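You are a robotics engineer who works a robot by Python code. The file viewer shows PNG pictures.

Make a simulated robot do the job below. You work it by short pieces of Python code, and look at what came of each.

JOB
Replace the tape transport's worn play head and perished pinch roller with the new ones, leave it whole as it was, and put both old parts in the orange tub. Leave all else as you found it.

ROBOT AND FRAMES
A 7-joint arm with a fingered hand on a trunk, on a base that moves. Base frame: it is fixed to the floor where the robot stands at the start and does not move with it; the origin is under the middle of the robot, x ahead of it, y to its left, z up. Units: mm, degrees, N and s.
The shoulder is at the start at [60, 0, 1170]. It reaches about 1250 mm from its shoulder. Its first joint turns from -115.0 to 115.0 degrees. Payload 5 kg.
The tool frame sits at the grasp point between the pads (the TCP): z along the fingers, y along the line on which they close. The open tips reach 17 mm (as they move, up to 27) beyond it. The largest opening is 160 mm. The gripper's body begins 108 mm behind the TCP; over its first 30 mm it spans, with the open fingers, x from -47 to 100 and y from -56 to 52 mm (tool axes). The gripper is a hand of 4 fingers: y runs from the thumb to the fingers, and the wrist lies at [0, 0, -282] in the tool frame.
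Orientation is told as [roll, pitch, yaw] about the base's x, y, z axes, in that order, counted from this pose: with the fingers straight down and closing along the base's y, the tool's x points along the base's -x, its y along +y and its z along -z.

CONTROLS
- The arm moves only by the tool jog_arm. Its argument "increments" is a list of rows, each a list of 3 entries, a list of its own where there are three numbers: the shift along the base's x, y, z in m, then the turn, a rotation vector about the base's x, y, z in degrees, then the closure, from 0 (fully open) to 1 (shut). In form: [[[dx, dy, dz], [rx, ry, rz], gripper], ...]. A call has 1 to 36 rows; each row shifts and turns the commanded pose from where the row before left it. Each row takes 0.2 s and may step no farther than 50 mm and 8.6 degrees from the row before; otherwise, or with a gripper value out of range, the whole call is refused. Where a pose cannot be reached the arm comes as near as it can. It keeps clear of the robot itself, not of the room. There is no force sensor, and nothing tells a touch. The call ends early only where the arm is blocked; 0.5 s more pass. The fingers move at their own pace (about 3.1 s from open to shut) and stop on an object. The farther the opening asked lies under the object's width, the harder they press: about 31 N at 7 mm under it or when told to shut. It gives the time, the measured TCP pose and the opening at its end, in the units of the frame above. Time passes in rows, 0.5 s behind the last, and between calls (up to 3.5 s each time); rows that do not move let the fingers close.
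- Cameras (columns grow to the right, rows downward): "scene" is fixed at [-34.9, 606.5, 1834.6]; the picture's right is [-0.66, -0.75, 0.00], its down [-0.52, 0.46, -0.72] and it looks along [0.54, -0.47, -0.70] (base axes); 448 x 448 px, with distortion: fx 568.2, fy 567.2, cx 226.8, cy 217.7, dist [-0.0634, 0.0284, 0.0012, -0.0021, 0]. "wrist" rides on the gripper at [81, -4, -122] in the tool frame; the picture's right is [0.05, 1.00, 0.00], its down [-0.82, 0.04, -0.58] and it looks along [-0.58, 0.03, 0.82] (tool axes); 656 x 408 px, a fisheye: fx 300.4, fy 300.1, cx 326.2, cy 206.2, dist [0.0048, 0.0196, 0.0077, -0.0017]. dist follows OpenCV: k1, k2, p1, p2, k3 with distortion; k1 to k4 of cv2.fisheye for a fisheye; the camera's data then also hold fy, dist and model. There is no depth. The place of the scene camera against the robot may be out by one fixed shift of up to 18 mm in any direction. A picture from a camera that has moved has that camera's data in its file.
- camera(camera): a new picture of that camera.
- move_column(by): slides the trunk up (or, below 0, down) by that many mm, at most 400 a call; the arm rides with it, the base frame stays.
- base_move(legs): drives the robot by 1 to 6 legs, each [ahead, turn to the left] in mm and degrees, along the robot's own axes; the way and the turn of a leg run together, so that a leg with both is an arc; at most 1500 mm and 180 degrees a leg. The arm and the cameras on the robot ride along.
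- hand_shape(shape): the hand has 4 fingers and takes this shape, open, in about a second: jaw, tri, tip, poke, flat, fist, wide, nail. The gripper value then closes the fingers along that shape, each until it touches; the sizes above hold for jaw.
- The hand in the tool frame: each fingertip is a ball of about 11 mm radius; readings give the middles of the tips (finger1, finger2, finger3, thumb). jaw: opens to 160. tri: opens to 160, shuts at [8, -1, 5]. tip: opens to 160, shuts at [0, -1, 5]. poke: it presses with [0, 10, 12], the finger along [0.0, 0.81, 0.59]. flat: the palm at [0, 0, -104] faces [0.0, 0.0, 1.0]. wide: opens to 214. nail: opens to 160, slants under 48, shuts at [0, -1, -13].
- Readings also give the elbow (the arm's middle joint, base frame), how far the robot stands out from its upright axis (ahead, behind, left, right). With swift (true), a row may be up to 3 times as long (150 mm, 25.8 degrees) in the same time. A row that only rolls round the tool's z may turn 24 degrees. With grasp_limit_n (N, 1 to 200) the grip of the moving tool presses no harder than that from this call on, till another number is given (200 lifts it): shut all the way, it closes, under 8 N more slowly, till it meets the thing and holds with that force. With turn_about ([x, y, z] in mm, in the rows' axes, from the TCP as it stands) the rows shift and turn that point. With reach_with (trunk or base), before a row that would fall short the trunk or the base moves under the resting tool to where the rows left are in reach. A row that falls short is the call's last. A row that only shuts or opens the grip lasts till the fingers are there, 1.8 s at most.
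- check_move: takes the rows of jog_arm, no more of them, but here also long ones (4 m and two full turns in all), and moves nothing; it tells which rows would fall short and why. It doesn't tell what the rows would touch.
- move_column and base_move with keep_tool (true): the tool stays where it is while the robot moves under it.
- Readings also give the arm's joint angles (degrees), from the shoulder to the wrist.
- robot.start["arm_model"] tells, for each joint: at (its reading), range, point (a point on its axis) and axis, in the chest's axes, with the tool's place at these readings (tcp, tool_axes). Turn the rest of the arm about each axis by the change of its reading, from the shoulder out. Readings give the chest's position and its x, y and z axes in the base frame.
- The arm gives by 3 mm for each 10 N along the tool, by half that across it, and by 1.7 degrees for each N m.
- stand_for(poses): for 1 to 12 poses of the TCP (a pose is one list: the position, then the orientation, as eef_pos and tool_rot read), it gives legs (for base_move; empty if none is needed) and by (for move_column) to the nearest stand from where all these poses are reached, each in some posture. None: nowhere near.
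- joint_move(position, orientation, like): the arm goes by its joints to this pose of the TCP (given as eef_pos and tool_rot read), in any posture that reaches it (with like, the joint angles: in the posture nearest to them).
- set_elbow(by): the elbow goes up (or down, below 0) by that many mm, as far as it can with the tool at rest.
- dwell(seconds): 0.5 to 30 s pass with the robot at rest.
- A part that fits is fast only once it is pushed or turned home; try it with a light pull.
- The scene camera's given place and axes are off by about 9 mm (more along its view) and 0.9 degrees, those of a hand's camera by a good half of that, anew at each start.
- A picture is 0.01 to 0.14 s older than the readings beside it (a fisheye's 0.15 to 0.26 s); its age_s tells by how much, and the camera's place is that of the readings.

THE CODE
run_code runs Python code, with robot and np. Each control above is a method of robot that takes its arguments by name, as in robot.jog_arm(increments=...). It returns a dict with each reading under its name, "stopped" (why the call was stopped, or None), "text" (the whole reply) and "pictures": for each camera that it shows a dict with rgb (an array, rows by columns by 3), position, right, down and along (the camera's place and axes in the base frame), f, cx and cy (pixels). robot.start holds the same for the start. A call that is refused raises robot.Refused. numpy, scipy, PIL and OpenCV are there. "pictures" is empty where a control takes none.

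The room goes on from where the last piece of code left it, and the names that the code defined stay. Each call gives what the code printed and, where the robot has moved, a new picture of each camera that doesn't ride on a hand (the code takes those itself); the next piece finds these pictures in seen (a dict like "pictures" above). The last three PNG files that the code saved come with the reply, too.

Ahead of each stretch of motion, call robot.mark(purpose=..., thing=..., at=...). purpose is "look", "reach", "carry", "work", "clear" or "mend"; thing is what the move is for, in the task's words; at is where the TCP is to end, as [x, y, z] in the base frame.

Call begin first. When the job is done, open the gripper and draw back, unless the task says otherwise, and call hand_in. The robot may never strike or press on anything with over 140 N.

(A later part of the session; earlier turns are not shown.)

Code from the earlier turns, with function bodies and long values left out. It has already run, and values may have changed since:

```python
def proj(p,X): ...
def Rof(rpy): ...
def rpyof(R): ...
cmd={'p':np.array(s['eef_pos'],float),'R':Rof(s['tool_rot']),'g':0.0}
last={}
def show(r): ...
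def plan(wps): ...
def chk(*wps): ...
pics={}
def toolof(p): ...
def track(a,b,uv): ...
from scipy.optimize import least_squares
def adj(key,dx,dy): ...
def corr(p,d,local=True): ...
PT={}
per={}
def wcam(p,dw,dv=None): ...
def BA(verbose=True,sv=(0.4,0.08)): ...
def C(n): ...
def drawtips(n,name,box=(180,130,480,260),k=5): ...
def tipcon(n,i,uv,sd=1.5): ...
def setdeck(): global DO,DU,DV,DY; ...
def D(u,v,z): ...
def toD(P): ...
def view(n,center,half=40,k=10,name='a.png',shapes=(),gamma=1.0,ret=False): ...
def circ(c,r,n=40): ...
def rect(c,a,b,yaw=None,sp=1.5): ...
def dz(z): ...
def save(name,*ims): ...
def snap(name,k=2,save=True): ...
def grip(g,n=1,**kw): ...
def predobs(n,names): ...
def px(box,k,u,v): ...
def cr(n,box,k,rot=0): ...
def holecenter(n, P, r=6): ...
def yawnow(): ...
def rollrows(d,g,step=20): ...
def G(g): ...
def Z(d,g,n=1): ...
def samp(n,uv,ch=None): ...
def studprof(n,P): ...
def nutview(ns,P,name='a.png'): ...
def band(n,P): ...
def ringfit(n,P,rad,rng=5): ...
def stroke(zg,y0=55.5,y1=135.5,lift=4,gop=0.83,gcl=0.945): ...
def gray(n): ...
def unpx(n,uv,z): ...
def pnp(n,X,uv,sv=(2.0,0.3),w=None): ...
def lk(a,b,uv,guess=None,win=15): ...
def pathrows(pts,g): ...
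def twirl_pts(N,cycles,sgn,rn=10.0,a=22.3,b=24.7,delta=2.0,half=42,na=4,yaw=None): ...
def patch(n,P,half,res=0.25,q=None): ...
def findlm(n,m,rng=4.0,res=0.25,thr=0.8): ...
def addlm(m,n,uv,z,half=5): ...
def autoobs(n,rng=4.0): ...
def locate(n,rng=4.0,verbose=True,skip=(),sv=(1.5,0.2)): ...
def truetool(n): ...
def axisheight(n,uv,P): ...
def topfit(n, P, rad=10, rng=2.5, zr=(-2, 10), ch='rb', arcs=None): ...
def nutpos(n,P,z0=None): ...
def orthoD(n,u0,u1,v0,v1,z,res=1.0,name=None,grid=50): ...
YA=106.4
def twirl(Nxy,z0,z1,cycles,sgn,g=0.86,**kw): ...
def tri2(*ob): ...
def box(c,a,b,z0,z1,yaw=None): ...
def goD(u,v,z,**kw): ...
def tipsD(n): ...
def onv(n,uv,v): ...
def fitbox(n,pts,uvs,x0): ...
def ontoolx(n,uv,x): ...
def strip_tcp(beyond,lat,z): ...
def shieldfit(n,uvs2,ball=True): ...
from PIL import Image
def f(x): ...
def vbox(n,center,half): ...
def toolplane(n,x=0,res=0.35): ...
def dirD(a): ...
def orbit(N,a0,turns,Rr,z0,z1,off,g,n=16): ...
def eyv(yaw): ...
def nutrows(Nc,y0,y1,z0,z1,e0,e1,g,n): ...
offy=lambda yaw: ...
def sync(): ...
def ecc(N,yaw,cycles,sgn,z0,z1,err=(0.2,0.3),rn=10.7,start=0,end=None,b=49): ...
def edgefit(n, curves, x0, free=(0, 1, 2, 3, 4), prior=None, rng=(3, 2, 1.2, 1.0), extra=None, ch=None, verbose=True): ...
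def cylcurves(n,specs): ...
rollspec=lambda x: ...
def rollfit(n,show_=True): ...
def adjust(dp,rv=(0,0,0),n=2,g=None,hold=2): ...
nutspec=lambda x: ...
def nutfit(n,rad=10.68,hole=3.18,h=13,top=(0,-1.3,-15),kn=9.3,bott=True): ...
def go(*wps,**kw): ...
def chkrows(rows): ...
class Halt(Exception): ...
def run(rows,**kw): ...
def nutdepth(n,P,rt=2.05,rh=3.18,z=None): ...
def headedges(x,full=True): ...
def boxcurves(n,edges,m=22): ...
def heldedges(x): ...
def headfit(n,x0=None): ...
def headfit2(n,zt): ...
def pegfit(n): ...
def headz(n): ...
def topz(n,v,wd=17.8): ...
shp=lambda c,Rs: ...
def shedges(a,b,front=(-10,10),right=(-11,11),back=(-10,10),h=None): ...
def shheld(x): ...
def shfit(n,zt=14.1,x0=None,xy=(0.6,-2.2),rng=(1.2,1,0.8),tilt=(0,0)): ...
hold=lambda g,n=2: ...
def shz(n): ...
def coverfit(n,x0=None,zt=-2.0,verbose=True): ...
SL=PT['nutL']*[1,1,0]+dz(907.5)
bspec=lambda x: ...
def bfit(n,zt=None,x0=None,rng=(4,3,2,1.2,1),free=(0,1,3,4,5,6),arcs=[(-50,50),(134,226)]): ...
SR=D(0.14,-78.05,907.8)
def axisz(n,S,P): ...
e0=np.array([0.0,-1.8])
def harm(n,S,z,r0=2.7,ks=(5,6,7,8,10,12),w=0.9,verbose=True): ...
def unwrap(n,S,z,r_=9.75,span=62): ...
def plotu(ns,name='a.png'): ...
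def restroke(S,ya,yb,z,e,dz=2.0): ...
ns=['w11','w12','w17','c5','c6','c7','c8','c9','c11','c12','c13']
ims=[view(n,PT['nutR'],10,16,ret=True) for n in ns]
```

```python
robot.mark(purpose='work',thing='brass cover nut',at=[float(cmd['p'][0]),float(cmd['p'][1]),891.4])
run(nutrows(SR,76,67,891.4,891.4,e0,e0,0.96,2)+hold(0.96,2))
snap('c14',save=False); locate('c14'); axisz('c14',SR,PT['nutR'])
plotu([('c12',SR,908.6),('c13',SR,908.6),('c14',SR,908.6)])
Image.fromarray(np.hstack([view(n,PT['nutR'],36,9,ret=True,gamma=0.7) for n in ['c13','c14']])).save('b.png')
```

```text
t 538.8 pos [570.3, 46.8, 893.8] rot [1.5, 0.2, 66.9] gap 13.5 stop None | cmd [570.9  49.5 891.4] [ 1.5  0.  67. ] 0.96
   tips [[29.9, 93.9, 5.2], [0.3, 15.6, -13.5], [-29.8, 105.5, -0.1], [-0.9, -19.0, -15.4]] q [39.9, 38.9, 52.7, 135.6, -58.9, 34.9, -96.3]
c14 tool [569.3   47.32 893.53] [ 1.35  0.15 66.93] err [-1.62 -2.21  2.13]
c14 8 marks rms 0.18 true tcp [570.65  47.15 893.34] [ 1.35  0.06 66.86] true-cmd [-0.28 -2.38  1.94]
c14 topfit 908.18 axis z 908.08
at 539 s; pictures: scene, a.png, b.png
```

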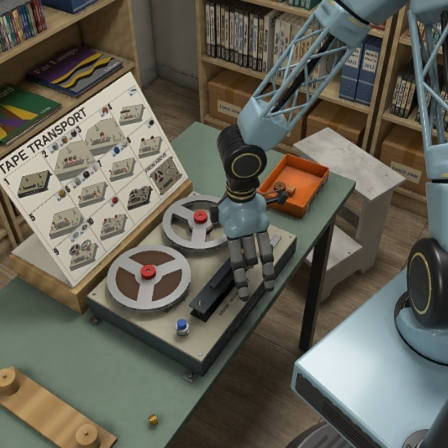

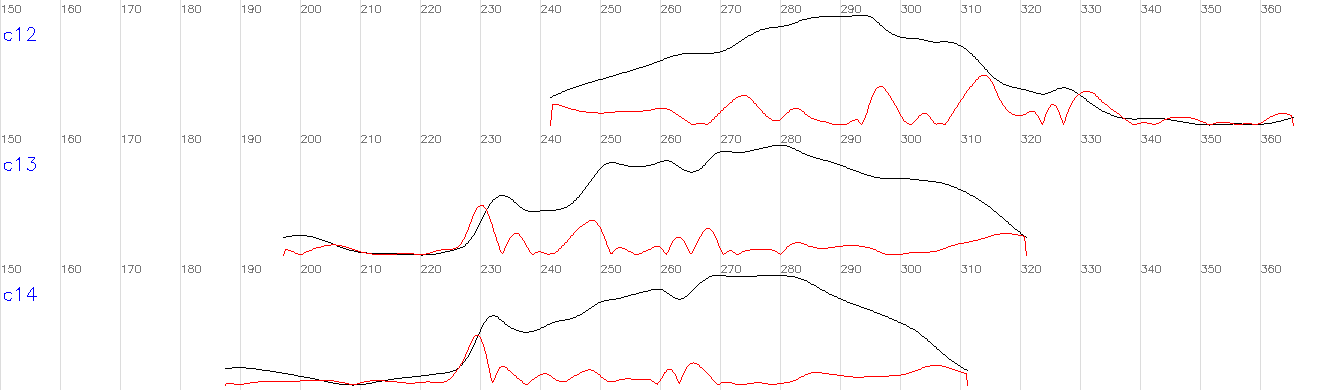

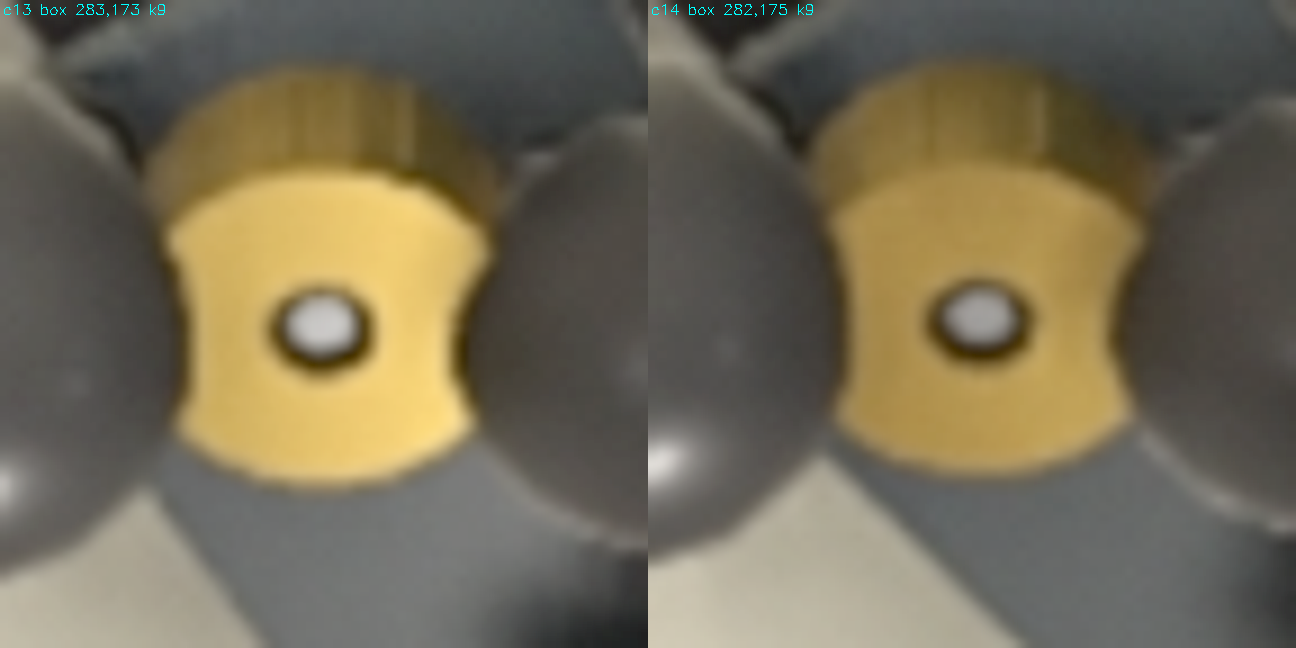

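```python
p1=cmd['p']+np.array([0,0,30.])
robot.mark(purpose='clear',thing='brass cover nut',at=[float(x) for x in p1])
run(hold(0.82,3)+Z(6,0.8)+Z(24,0.8,2))
snap('c15'); locate('c15'); axisz('c15',SR,PT['nutR'])
print(last['text'][:1500])
```

```text
t 541.6 pos [571.5, 47.2, 922.8] rot [1.5, 0.1, 66.9] gap 32.1 stop None | cmd [570.9  49.5 921.5] [ 1.5  0.  67. ] 0.8
   tips [[29.3, 123.0, -14.7], [0.3, 26.2, -12.2], [-30.1, 125.5, -14.1], [-0.2, -29.5, -13.9]] q [44.0, 36.9, 57.9, 135.4, -54.4, 37.8, -100.0]
c15 tool [571.16  45.42 923.  ] [ 1.37  0.1  66.89] err [ 0.23 -4.12  1.5 ]
c15 11 marks rms 0.17 true tcp [570.99  46.86 923.51] [ 1.47  0.11 66.92] true-cmd [ 0.06 -2.67  2.01]
c15 topfit 908.73 axis z 908.38
t: 541.6
eef_pos: [571.5, 47.2, 922.8]
tool_rot: [1.5, 0.1, 66.9]
finger_gap: 32.1
shape: nail
fingertips: [[29.3, 123.0, -14.7], [0.3, 26.2, -12.2], [-30.1, 125.5, -14.1], [-0.2, -29.5, -13.9]]
joint angles: [44.0, 36.9, 57.9, 135.4, -54.4, 37.8, -100.0]
elbow: [391.0, -191.9, 1554.1]
joints allow a turn about the tool's z of: [360.0, -90.0]
trunk travel left (down, up): [-526.0, 464.0]
robot x, y, heading: [74.0, 0.1, 0.5]
stands out: [588.0, 310.0, 350.0, 350.0]
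chest position: [74.1, 0.6, 1171.1]
chest axes: [[1.0, 0.0072, -0.0002], [-0.0072, 1.0, -0.0001], [0.0002, 0.0001, 1.0]]
at 542 s; pictures: scene, c15.png
```

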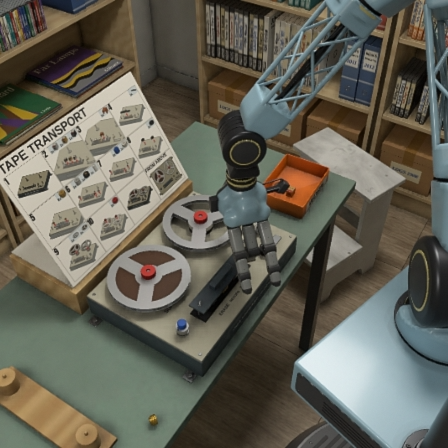

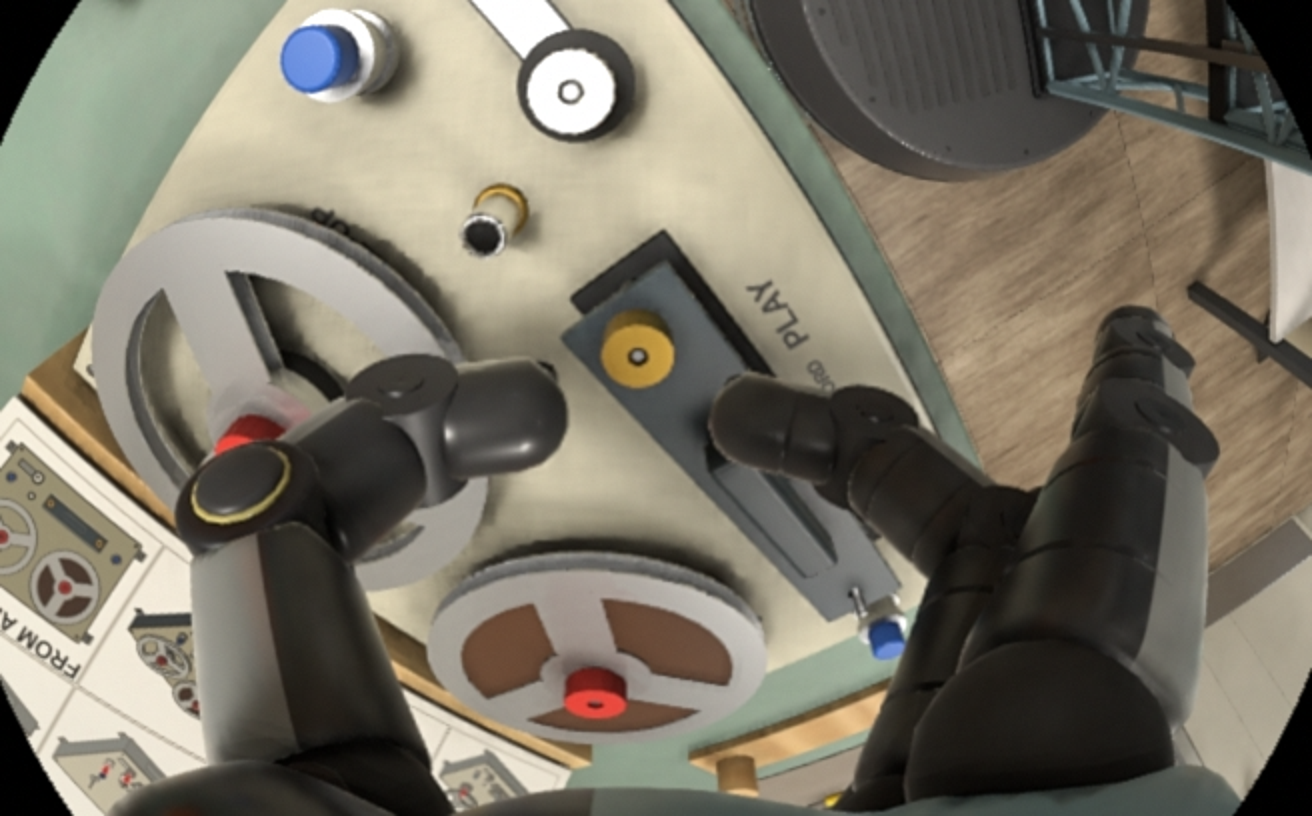

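```python
NB=D(-40.9,296.2,810.9)   # middle of the knurl
def tcp_for(Pball,rot,y=-1.5,zb=13.3):
    R=Rof(rot); return np.array(Pball)-R@np.array([0,y,-zb])
rp=[2.5,-40,75.4]; Pp=tcp_for(NB+[0,0,1.5],rp); rq=[2.5,50,YA]; Pq=tcp_for(SL+[0,0,5],rq)
print(np.round(Rof(rp)[:,2],3),np.round(dirD(59),3),np.round(toD(Pp),1),np.round(toD(Pq),1), Rof(rq)[:,2]@DV)
poses=[[*map(float,Pp),*rp],[*map(float,Pp+[0,0,60]),*rp],[*map(float,Pq),*rq],[*map(float,Pq+[0,0,30]),*rq],[float(SL[0]),float(SL[1]),893,1.5,0,YA]]
r=robot.stand_for(poses=poses); print(r['text'])
chk(goD(-10,40,955,rot=[2.5,-15,72]),goD(-38,270,935,rot=rp),dict(p=Pp+[0,0,40]),dict(p=Pp))
```

```text
[ 0.12   0.632 -0.765] [0.254 0.967 0.   ] [-38.3 304.6 802.3] [ -2.1  68.1 904. ] -0.7653827772415774
legs: []
by: 100.0
17 would fall short: row 9, 10, 11, 12 (row 9: joint 4 at its end (1 is at the shoulder); short by 37.0 mm and 4.0 degrees; another posture of the arm reaches the last pose; with reach_with the robot looks for a place from which the rows are in reach)
fingertips at the last pose, as now bent (base frame): [[299.0, 397.0, 801.0], [401.0, 400.0, 814.0], [310.0, 442.0, 839.0], [454.0, 386.0, 814.0]]
at 542 s; pictures: scene
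```

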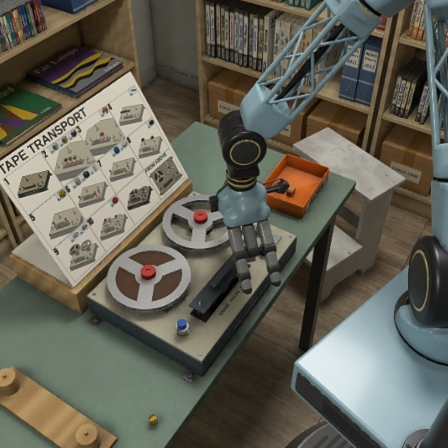

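```python
pre=Pp+[0,0,45]
robot.mark(purpose='reach',thing='second brass cover nut',at=[float(x) for x in pre])
r=robot.move_column(by=100); cmd['p']=cmd['p']+[0,0,100]; show(r); print(r['stopped']); sync()
wps=[goD(-20,140,985,rot=[2.0,-5,72],ease=False),goD(-36,270,925,rot=[2.5,-18,75.4],ease=False),dict(p=pre,rot=rp)]
chk(*wps)
rows,_,_,_=plan(wps+[dict(p=Pp)]); chkrows(rows)
```

```text
t 543.4 pos [570.7, 48.1, 1023.1] rot [1.5, 0.1, 66.9] gap 32.2 stop None | cmd [ 570.9   49.5 1021.5] [ 1.5  0.  67. ] 0.8
   tips [[29.8, 125.6, -14.3], [0.3, 26.2, -12.2], [-30.1, 125.5, -14.1], [-0.2, -29.5, -13.9]] q [43.9, 37.1, 57.8, 135.3, -54.5, 37.8, -99.9]
None
sync [ 570.9   47.  1023.3] was [ 570.9   49.5 1021.5] [[-0.0, -0.8, 0.1], [0.1, 0.1, -0.1], [0.4, 0.2, 0.4], [-0.4, 0.5, -0.4]]
14 every row is in reach
fingertips at the last pose, as now bent (base frame): [[298.0, 398.0, 845.0], [401.0, 400.0, 859.0], [310.0, 442.0, 884.0], [454.0, 386.0, 858.0]]
every row is in reach
at 543 s; pictures: scene
```

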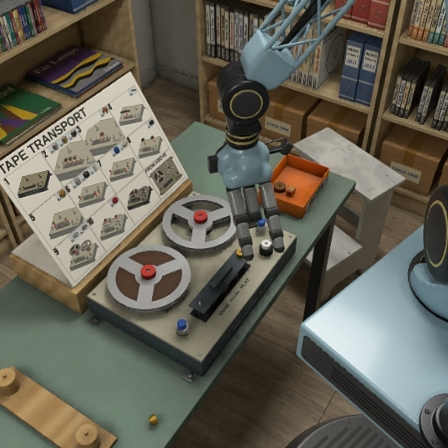

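```python
cmd['p']=np.array([570.9,47.1,1023.2])
go(*wps); run(hold(0.8,1))
snap('d1'); print(toD(pics['d1']['position']))
```

```text
t 547.1 pos [427.6, 403.1, 846.5] rot [2.6, -39.8, 75.2] gap 32.5 stop None | cmd [427.8 403.6 847.3] [  2.5 -40.   75.4] 0.8
   tips [[29.8, 125.6, -14.3], [0.3, 26.2, -12.2], [-30.1, 125.5, -14.1], [-0.2, -29.5, -13.9]] q [15.8, 83.8, 51.4, 141.4, -164.0, 44.7, -6.4]
t 547.8 pos [427.8, 403.3, 846.4] rot [2.7, -39.6, 75.1] gap 32.5 stop None | cmd [427.8 403.6 847.4] [  2.5 -40.   75.4] 0.8
   tips [[29.8, 125.6, -14.3], [0.3, 26.2, -12.2], [-30.1, 125.5, -14.1], [-0.2, -29.5, -13.9]] q [16.6, 85.0, 52.1, 141.2, -162.9, 45.1, -8.4]
d1 tool [428.73 402.63 846.76] [  2.54 -39.69  75.12] err [ 0.97 -1.01 -0.61]
[-101.5913859  178.6247619  888.5      ]
at 548 s; pictures: scene, d1.png
```

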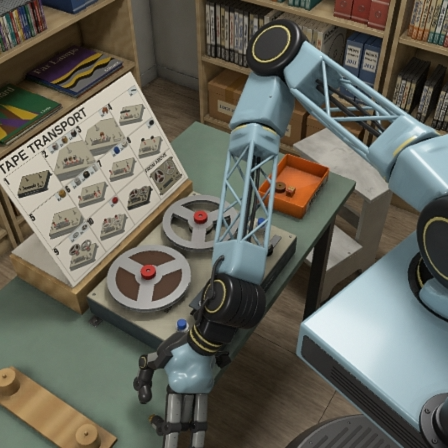

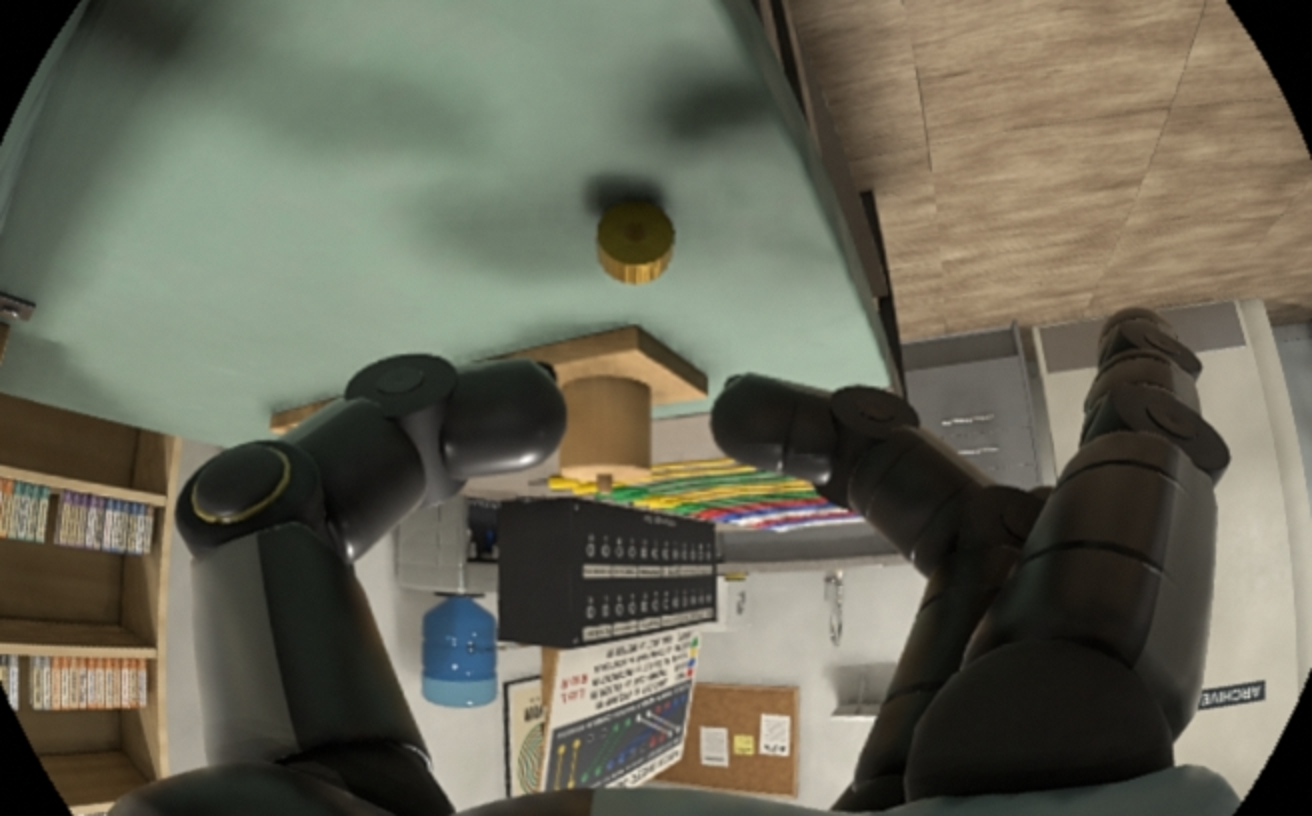

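```python
print('b1' in per, np.round(toD(C('b1')['position']),1))
def ringpts(x,r_,s,A):
    # x: top-face centre xyz, azimuth (deck) of collar, elevation
    ax=dirD(x[3])*np.cos(np.radians(x[4]))+np.array([0,0,np.sin(np.radians(x[4]))]); e1=np.cross([0,0,1],ax); e1/=np.linalg.norm(e1); e2=np.cross(ax,e1)
    return x[:3]+s*ax+r_*(np.cos(A)[:,None]*e1+np.sin(A)[:,None]*e2)
def lyingcurves(specs):
    def cv(x):
        out=[]
        for r_,s,arcs in specs(x):
            A=np.radians(np.concatenate([np.arange(a,b+.1,5) for a,b in arcs])); out.append((ringpts(x,r_,s,A),ringpts(x,r_,s,A+0.01),0))
        return out
    return cv
x0=np.array([*D(-43.4,291.9,810.8),59,0])
Aall=np.radians(np.arange(0,360,8))
Image.fromarray(np.hstack([view(n,x0[:3]+5*dirD(59),30,11,ret=True,gamma=0.6,shapes=[ringpts(x0,9.8,0,Aall),ringpts(x0,9.8,10,Aall)]) for n in ['d1','b1']])).save('a.png')
```

```text
False [-25.1 189.1 951.8]
at 548 s; pictures: a.png
```

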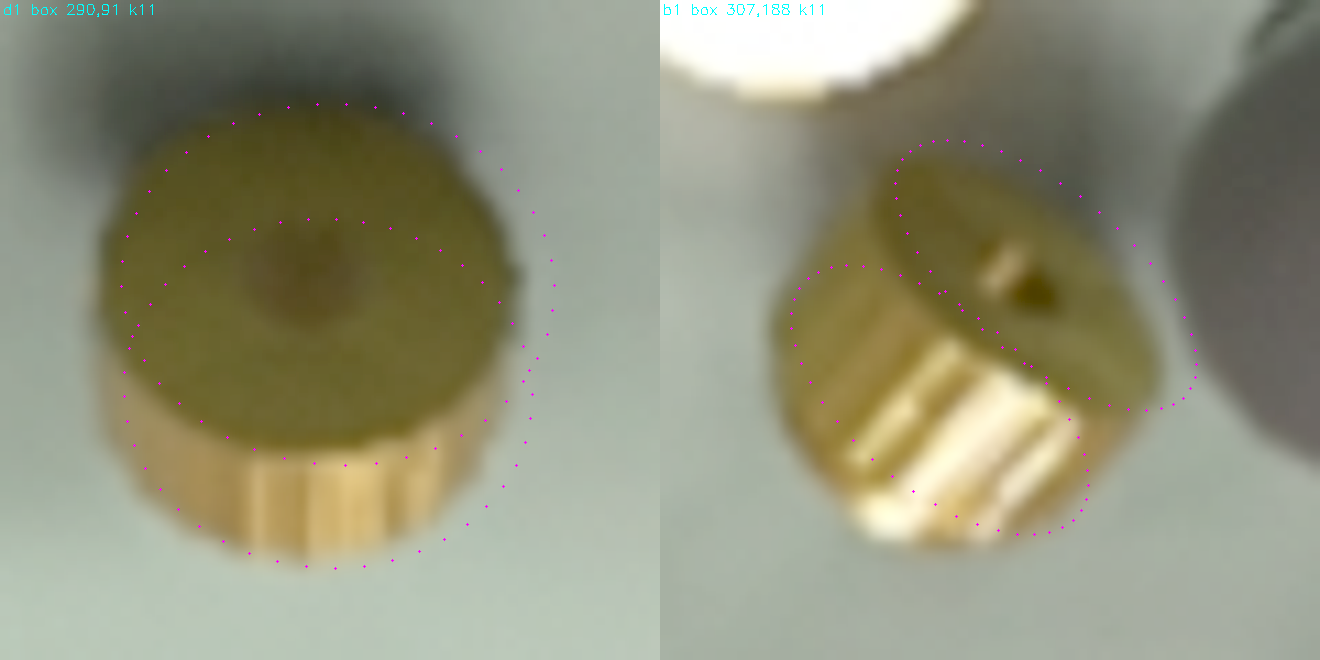

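```python
spec=lambda x:[(9.75,0,[(-30,210)]),(9.75,10,[(30,150)])]
xs=x0.copy(); xs[:3]+=1.3*dirD(59-90)
xd=edgefit('d1',lyingcurves(spec),xs,free=(0,1,2,3),rng=(2.5,1.5,1.2,1)); print(np.round(toD(xd[:3]),2),xd[3:])
xd2=edgefit('d1',lyingcurves(spec),np.r_[xd[:2],810.8,xd[3:]],free=(0,1,3),rng=(2.5,1.5,1.2,1)); print(np.round(toD(xd2[:3]),2),xd2[3:])
xs=x0.copy(); xs[:3]+=1.3*DU+1.2*DV
xb=edgefit('b1',lyingcurves(lambda x:[(9.75,0,[(-180,175)]),(9.75,10,[(10,130)])]),xs,free=(0,1,2,3),rng=(2.5,1.5,1.2,1)); print(np.round(toD(xb[:3]),2),xb[3:])
Image.fromarray(np.hstack([view(n,x0[:3]+5*dirD(59),30,11,ret=True,gamma=0.6,shapes=[ringpts(x,9.75,0,Aall),ringpts(x,9.75,10,Aall),ringpts(x,2.7,0,Aall[::2])]) for n,x in [('d1',xd),('b1',xb)]])).save('a.png')
```

```text
d1 n 74 rms 0.21 sd [0.09 0.34 0.19 0.36]
[-41.45 292.54 809.63] [59.28303683  0.        ]
d1 n 74 rms 0.30 sd [0.04 0.06 0.52]
[-42.52 290.64 810.8 ] [59.51723685  0.        ]
b1 n 85 rms 0.29 sd [0.16 0.34 0.48 0.32]
[-42.33 294.97 807.72] [58.48770505  0.        ]
at 548 s; pictures: a.png
```

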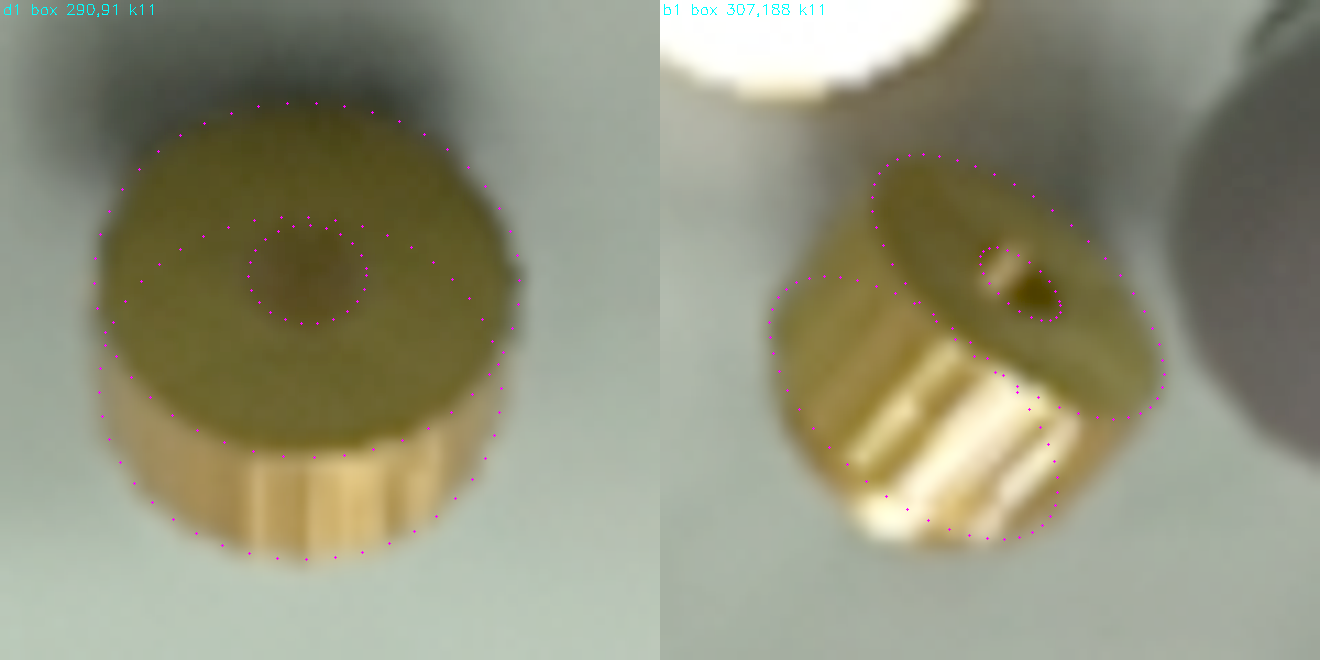

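```python
rp=[1.0,-40,75.6]
off=cmd['p']-pics['d1']['tcp']
Pk=xd[:3]+4.5*dirD(59.3)
Pg=tcp_for(Pk+[0,0,5.5],rp)+off
robot.mark(purpose='reach',thing='second brass cover nut',at=[float(x) for x in Pg-[0,0,4]])
go(dict(p=Pg,rot=rp,n=6)); run(hold(0.8,1))
snap('d2')
x2=edgefit('d2',lyingcurves(spec),np.r_[xd[:3]-off+(cmd['p']-pics['d2']['tcp'])*-1+2*off*0+off*2-off*0,xd[3:]],free=(0,1,2,3),rng=(4,2.5,1.5,1.2,1)); print(np.round(toD(x2[:3]),2),x2[3:])
view('d2',x2[:3],60,7,'a.png',gamma=0.6,shapes=[ringpts(x2,9.75,0,Aall),ringpts(x2,9.75,10,Aall)]); print(tipsD('d2'))
```

```text
t 549.7 pos [427.6, 405.9, 805.8] rot [1.2, -39.6, 75.5] gap 32.5 stop None | cmd [428.7 405.3 805.6] [  1.  -40.   75.6] 0.8
   tips [[29.8, 125.6, -14.3], [0.3, 26.2, -12.2], [-30.1, 125.5, -14.1], [-0.2, -29.5, -13.9]] q [21.3, 96.3, 53.2, 138.6, -161.4, 49.7, -21.2]
t 550.0 pos [427.5, 406.1, 805.6] rot [1.2, -39.6, 75.5] gap 32.5 stop None | cmd [428.7 405.3 805.7] [  1.  -40.   75.6] 0.8
   tips [[29.8, 125.6, -14.3], [0.3, 26.2, -12.2], [-30.1, 125.5, -14.1], [-0.2, -29.5, -13.9]] q [21.3, 96.4, 53.2, 138.6, -161.4, 49.7, -21.2]
d2 tool [428.26 404.33 805.46] [  1.14 -39.63  75.69] err [-0.46 -0.95 -0.21]
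d2 n 71 rms 0.39 sd [0.14 0.55 0.14 0.73]
[-42.9  291.03 811.16] [59.22619302  0.        ]
[[-64.2, 311.1, 815.1], [-16.3, 282.8, 815.8]]
at 550 s; pictures: scene, d2.png, a.png
```

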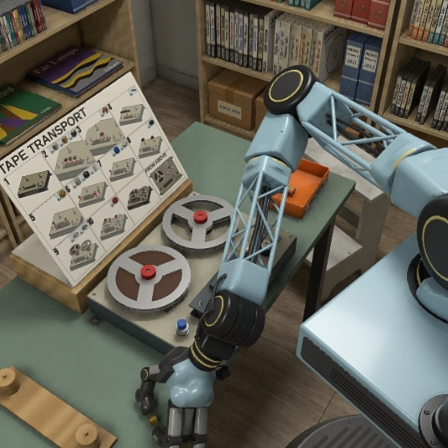

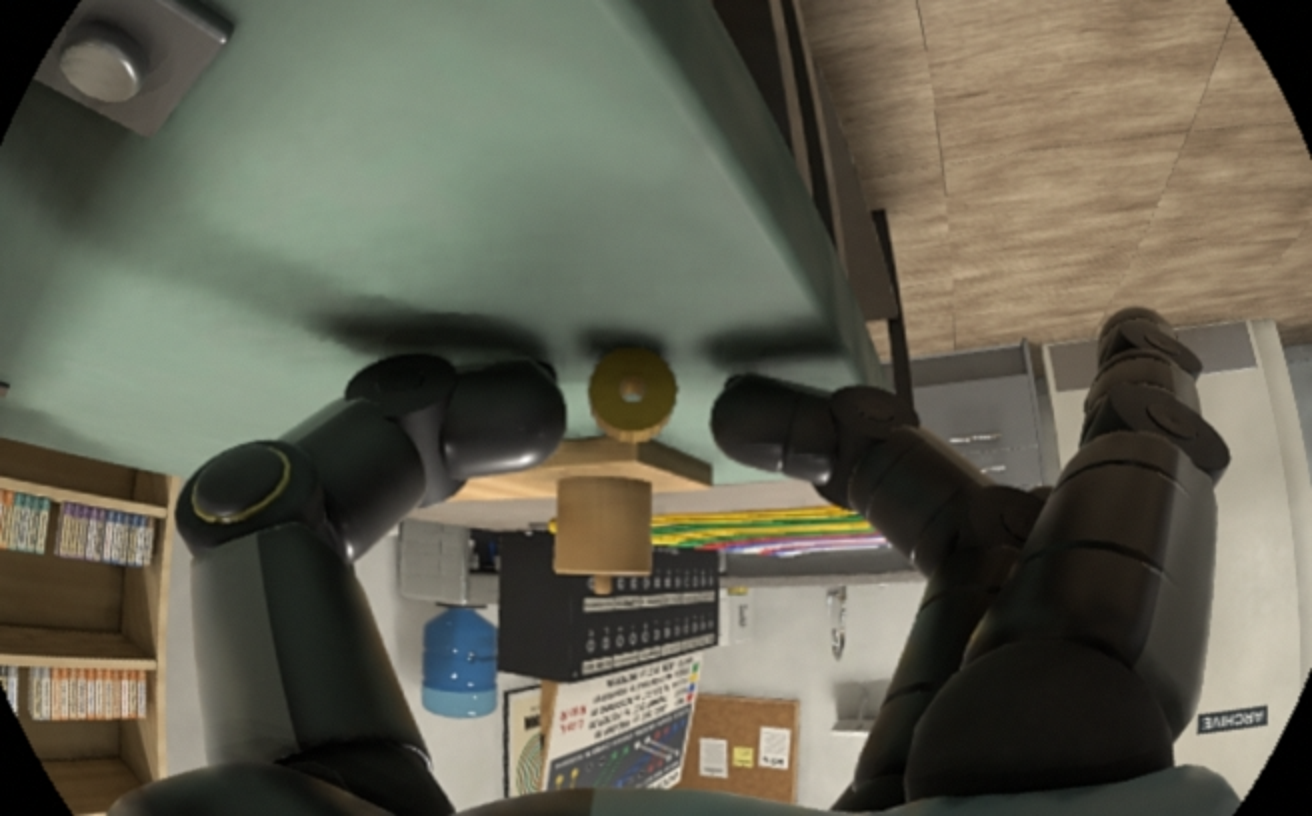

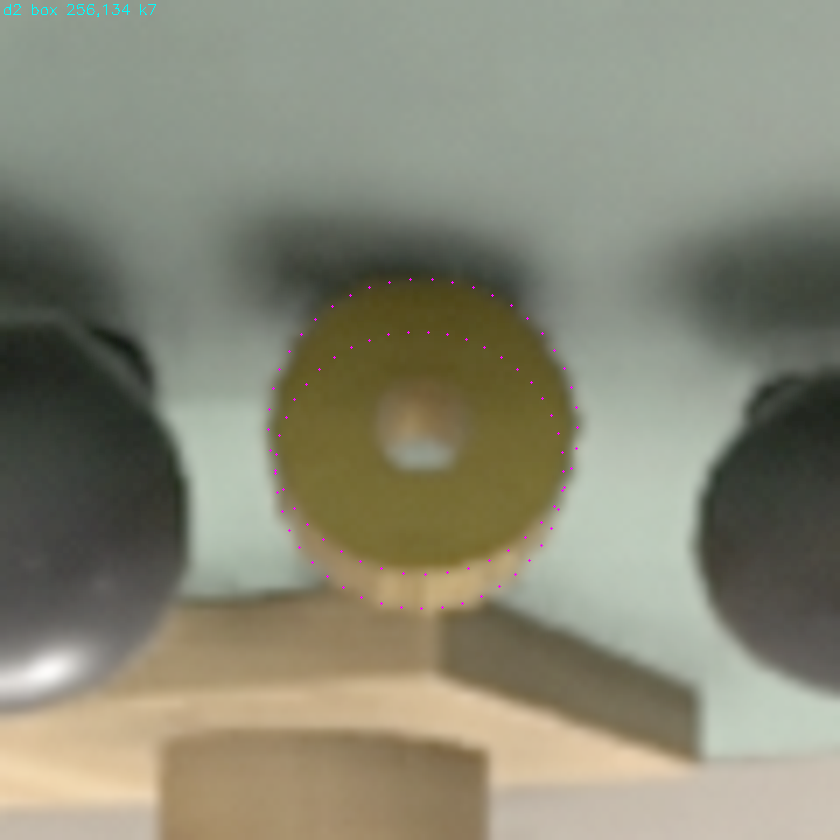

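```python
dp=-1.4*dirD(59.3)-1.1*eyv(75.6)+[0,0,-3.3]
adjust(dp,n=2,hold=1)
run(hold(0.96,6),grasp_limit_n=10)
snap('d3',save=False)
x3=edgefit('d3',lyingcurves(lambda x:[(9.75,0,[(40,140),(225,315)]),(2.7,0,[(-180,175)])]),x2,free=(0,1,2),rng=(4,2.5,1.5,1.2,1)); print(np.round(toD(x3[:3]),2),x3[3:])
view('d3',x3[:3],60,7,'a.png',gamma=0.6); print(tipsD('d3'))
```

```text
t 550.9 pos [428.9, 406.1, 802.3] rot [1.0, -39.8, 75.9] gap 32.7 stop None | cmd [429.4 403.7 802.4] [  1.  -40.   75.6] 0.8
   tips [[29.8, 125.6, -14.3], [0.3, 26.2, -12.2], [-30.1, 125.5, -14.1], [-0.2, -29.5, -13.9]] q [21.3, 96.5, 53.0, 138.5, -161.8, 49.7, -21.3]
t 553.5 pos [429.4, 403.8, 802.4] rot [1.1, -39.5, 75.8] gap 13.5 stop None | cmd [429.4 403.7 802.4] [  1.  -40.   75.6] 0.96
   tips [[30.6, 97.0, 3.9], [-0.4, 15.0, -12.6], [-30.1, 95.7, 3.2], [-0.1, -21.4, -15.1]] q [21.4, 96.4, 53.0, 138.5, -161.7, 49.5, -21.3]
d3 tool [428.75 404.56 802.92] [  1.13 -39.62  75.79] err [-0.68  0.9   0.55]
d3 n 84 rms 0.46 sd [0.19 0.71 0.24]
[-42.01 291.66 810.42] [59.22619302  0.        ]
[[-53.8, 305.8, 813.1], [-23.1, 286.2, 814.3]]
at 553 s; pictures: scene, a.png
```

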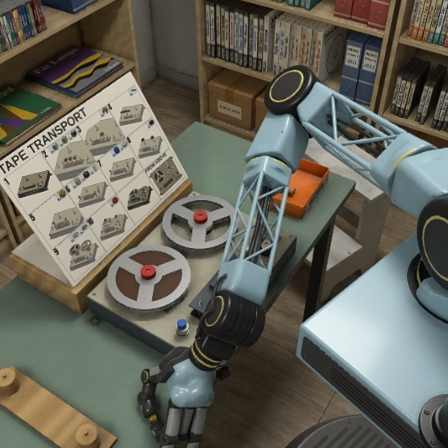

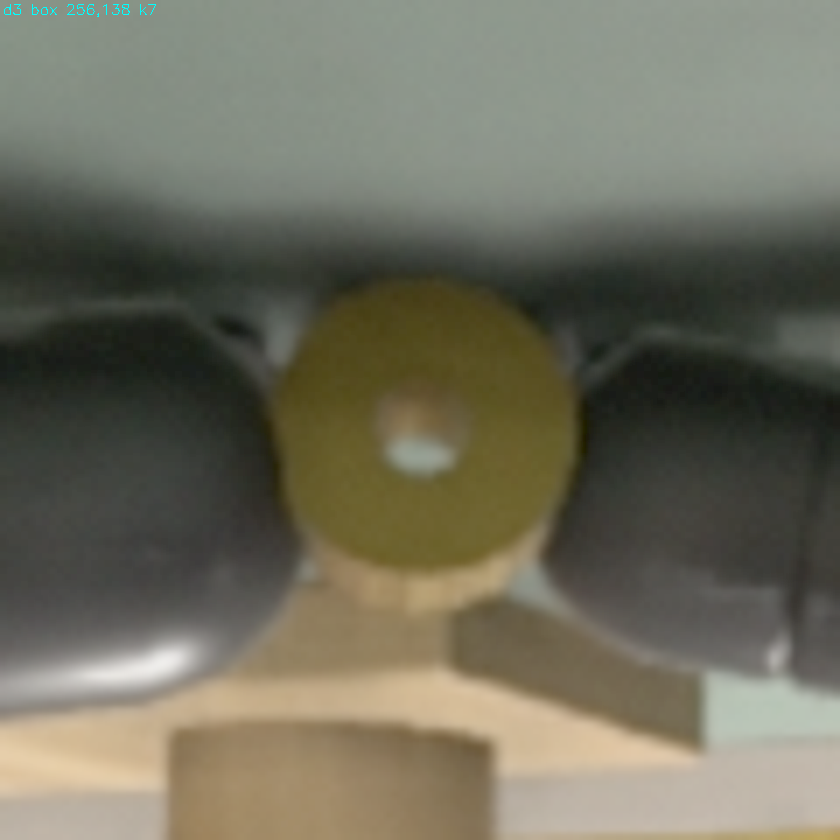

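```python
robot.mark(purpose='carry',thing='second brass cover nut',at=[float(x) for x in Pq])
run(Z(8,0.96,2)+hold(0.96,2))
snap('d4',save=False)
def intool(n,x):
    t,R=truetool(n); ax=ringpts(x,0,1,np.zeros(1))[0]-x[:3]; print(n,'top in tool',np.round(R.T@(x[:3]-t),2),'axis',np.round(R.T@ax,3)); return R.T@(x[:3]-t),R.T@ax
x4=edgefit('d4',lyingcurves(lambda x:[(9.75,0,[(40,140),(225,315)]),(2.7,0,[(-180,175)])]),np.r_[x3[:3]+pics['d4']['tcp']-pics['d3']['tcp'],x3[3:]],free=(0,1,2),rng=(4,2.5,1.5,1.2,1)); intool('d3',x3); intool('d4',x4)
Image.fromarray(np.hstack([np.array(Image.fromarray(pics[n]['rgb'][160:240,276:356]).resize((640,640),Image.BICUBIC).point(lambda v:255*(v/255)**0.6)) for n in ['d3','d4']])).save('a.png')
```

```text
t 554.8 pos [428.8, 404.3, 810.8] rot [1.2, -39.6, 75.6] gap 13.7 stop None | cmd [429.4 403.7 810.4] [  1.  -40.   75.6] 0.96
   tips [[30.0, 101.9, 1.1], [-0.4, 15.0, -12.6], [-29.9, 101.1, 1.3], [-0.1, -21.9, -16.0]] q [21.4, 95.7, 53.6, 139.0, -160.8, 49.6, -21.2]
d4 tool [429.1  404.   810.26] [  1.13 -39.63  75.64] err [-0.34  0.35 -0.12]
d4 n 85 rms 0.46 sd [0.17 0.59 0.2 ]
d3 top in tool [  6.11  -2.34 -14.83] axis [-0.77  -0.017  0.637]
d4 top in tool [  5.91  -2.5  -12.95] axis [-0.77  -0.014  0.638]
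at 555 s; pictures: scene, a.png
```

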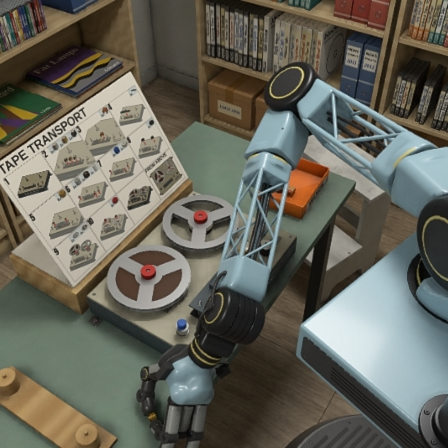

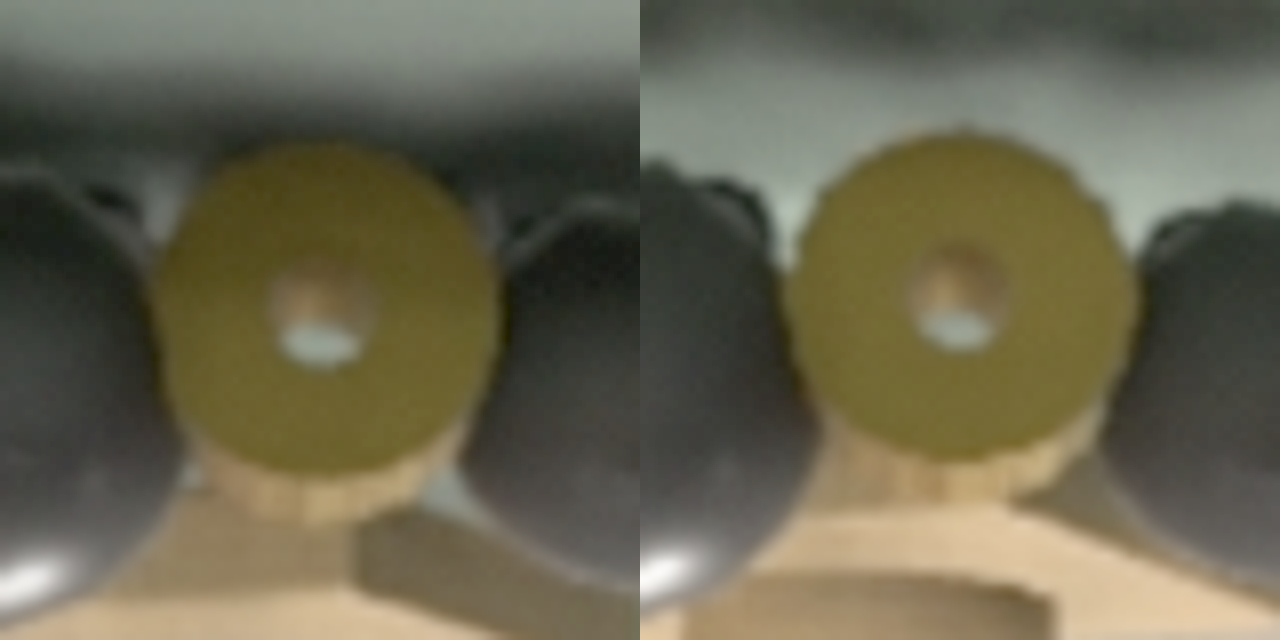

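```python
r=robot.dwell(seconds=3); show(r)
snap('d5',save=False)
x5=edgefit('d5',lyingcurves(lambda x:[(9.75,0,[(40,140),(225,315)]),(2.7,0,[(-180,175)])]),x4,free=(0,1,2),rng=(4,2.5,1.5,1.2,1)); intool('d5',x5)
for n,x in [('d3',x3),('d4',x4),('d5',x5)]: print(n,np.round(proj(C(n),x[:3]),2))
Image.fromarray(np.hstack([np.array(Image.fromarray(pics[n]['rgb'][160:240,276:356]).resize((640,640),Image.BICUBIC).point(lambda v:255*(v/255)**0.6)) for n in ['d4','d5']])).save('a.png')
```

```text
t 557.8 pos [428.8, 404.3, 810.6] rot [1.2, -39.6, 75.6] gap 13.7 stop None | cmd [429.4 403.7 810.4] [  1.  -40.   75.6] 0.96
   tips [[29.7, 101.9, 1.9], [-0.4, 15.0, -12.6], [-30.3, 101.9, 0.8], [-0.1, -21.9, -16.0]] q [21.4, 95.7, 53.6, 139.0, -160.8, 49.6, -21.2]
d5 tool [429.11 404.   810.04] [  1.13 -39.62  75.64] err [-0.33  0.34 -0.33]
d5 n 83 rms 0.44 sd [0.18 0.62 0.21]
d5 top in tool [  5.87  -2.38 -12.93] axis [-0.77  -0.014  0.638]
d3 [315.84 198.34]
d4 [315.59 196.34]
d5 [315.83 196.39]
at 558 s; pictures: scene, a.png
```

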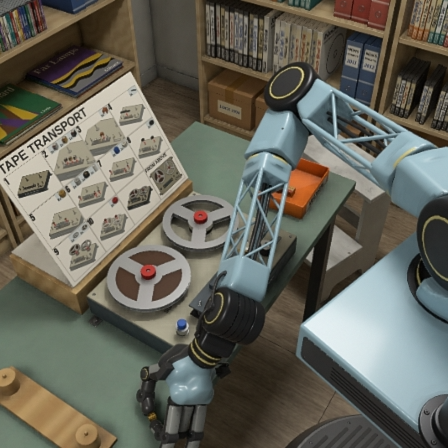

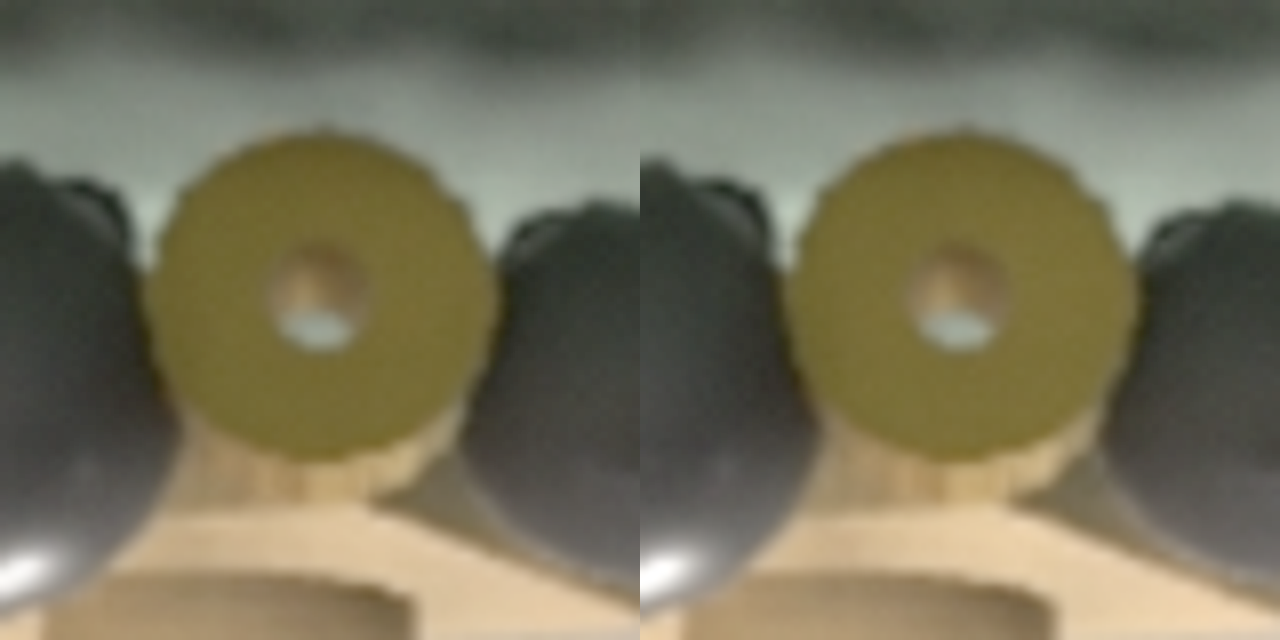

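```python
tin=np.array([5.9,-2.4,-13.4]); ain=np.array([-0.77,-0.014,0.638])
so=least_squares(lambda y:(Rof([y[0],y[1],YA])@ain)[:2],[1,50]); rq=[float(so.x[0]),float(so.x[1]),YA]; print(rq,Rof(rq)@ain)
Pq=SL+np.array([0,0,13+12])-Rof(rq)@tin; print(np.round(toD(Pq),1))
kw=dict(step=24,astep=5.5)
wps=[goD(-37,300,868,rot=[1,-28,79],ease=False,**kw),goD(-24,235,935,rot=[1,5,92],ease=False,**kw),goD(-6,125,940,rot=[1,40,103],ease=False,**kw),dict(p=Pq,rot=rq,**kw)]
chk(*wps)
rows,_,_,_=plan([dict(w,n=None) for w in wps]+[dict(p=Pq-[0,0,22])]); chkrows(rows)
```

```text
[1.2570724158131898, 50.349049435252745, 106.4] [ 0.      -0.      -1.00007]
[ -2.7  71.7 919.4]
21 every row is in reach
fingertips at the last pose, as now bent (base frame): [[435.0, 144.0, 943.0], [511.0, 195.0, 927.0], [424.0, 181.0, 897.0], [546.0, 207.0, 928.0]]
every row is in reach
at 558 s; pictures: scene
```

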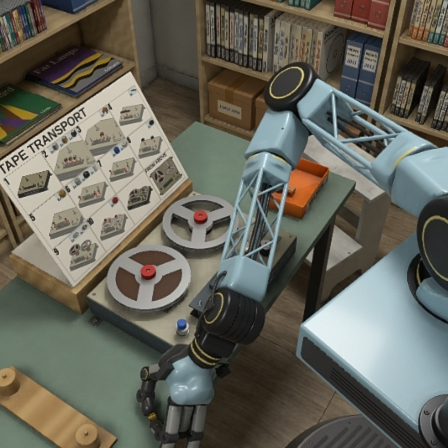

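```python
robot.mark(purpose='carry',thing='second brass cover nut',at=[float(x) for x in Pq])
go(*wps); run(hold(0.96,2))
snap('d6'); locate('d6')
```

```text
t 562.5 pos [527.3, 189.9, 919.6] rot [1.6, 50.4, 106.5] gap 11.4 stop None | cmd [527.3 190.2 919.4] [  1.3  50.3 106.4] 0.96
   tips [[30.7, 101.4, 0.7], [0.7, 15.8, -11.9], [-29.8, 101.2, 1.6], [-1.0, -21.1, -14.5]] q [-13.8, 62.9, 41.4, 120.7, -73.1, 85.6, -82.1]
t 563.1 pos [527.2, 190.0, 919.9] rot [1.4, 50.4, 106.4] gap 11.4 stop None | cmd [527.3 190.2 919.4] [  1.3  50.3 106.4] 0.96
   tips [[29.7, 102.1, 0.8], [0.7, 15.8, -11.9], [-30.2, 101.4, 0.6], [-1.0, -21.1, -14.5]] q [-13.8, 62.9, 41.4, 120.7, -73.1, 85.6, -82.1]
d6 tool [527.96 190.54 919.51] [  1.54  50.28 106.55] err [0.61 0.36 0.06]
d6 10 marks rms 0.22 true tcp [527.64 190.72 920.78] [  1.67  50.37 106.6 ] true-cmd [0.3  0.54 1.34]
at 563 s; pictures: scene, d6.png
```

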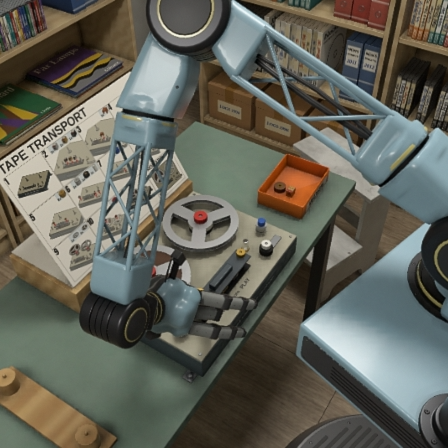

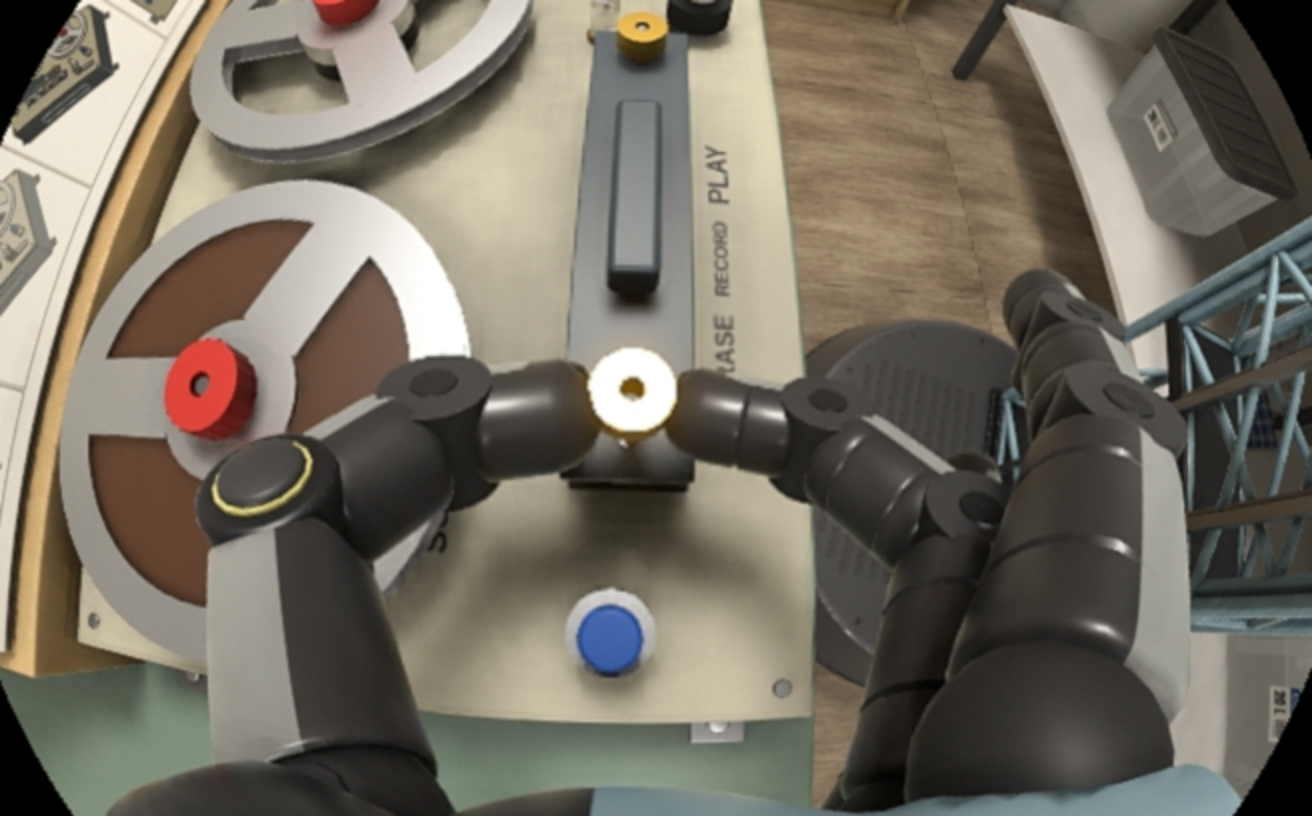

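```python
def heldfit(n,tin=tin,verbose=True):
    t,R=truetool(n); c=t+R@tin
    x=edgefit(n,cylcurves(n,lambda x:[(x[5],0,[(-50,50),(134,226)]),(x[6],0,[(-180,176)])]),[*c,0,0,9.9,2.6],free=(0,1,5,6),rng=(3,2,1.2,1),verbose=False)
    ax=R@ain; bot=x[:3]+13*ax
    print(n,'px',np.round(proj(C(n),x[:3]),2),'top',np.round(toD(x[:3]),2),'radii',np.round(x[5:],2),'axis(u,v)',np.round([ax@DU,ax@DV],3),'bottom',np.round(toD(bot),2),'SL',np.round(toD(SL),2))
    return x,bot
x6,bot=heldfit('d6')
view('d6',x6[:3]-[0,0,10],40,11,'a.png',shapes=[circ(x6[:3],9.75),circ(x6[:3]-[0,0,10],9.75),circ(x6[:3]-[0,0,13],2.7),circ(SL,1.6),circ(SL-[0,0,12],2.0)])
view('d6',x6[:3]-[0,0,10],40,11,'b.png',gamma=0.8)
```

```text
d6 px [315.82 193.99] top [  0.52  77.3  933.82] radii [9.84 2.66] axis(u,v) [-0.005 -0.   ] bottom [  0.46  77.3  920.82] SL [  0.    78.24 907.5 ]
at 563 s; pictures: a.png, b.png
```

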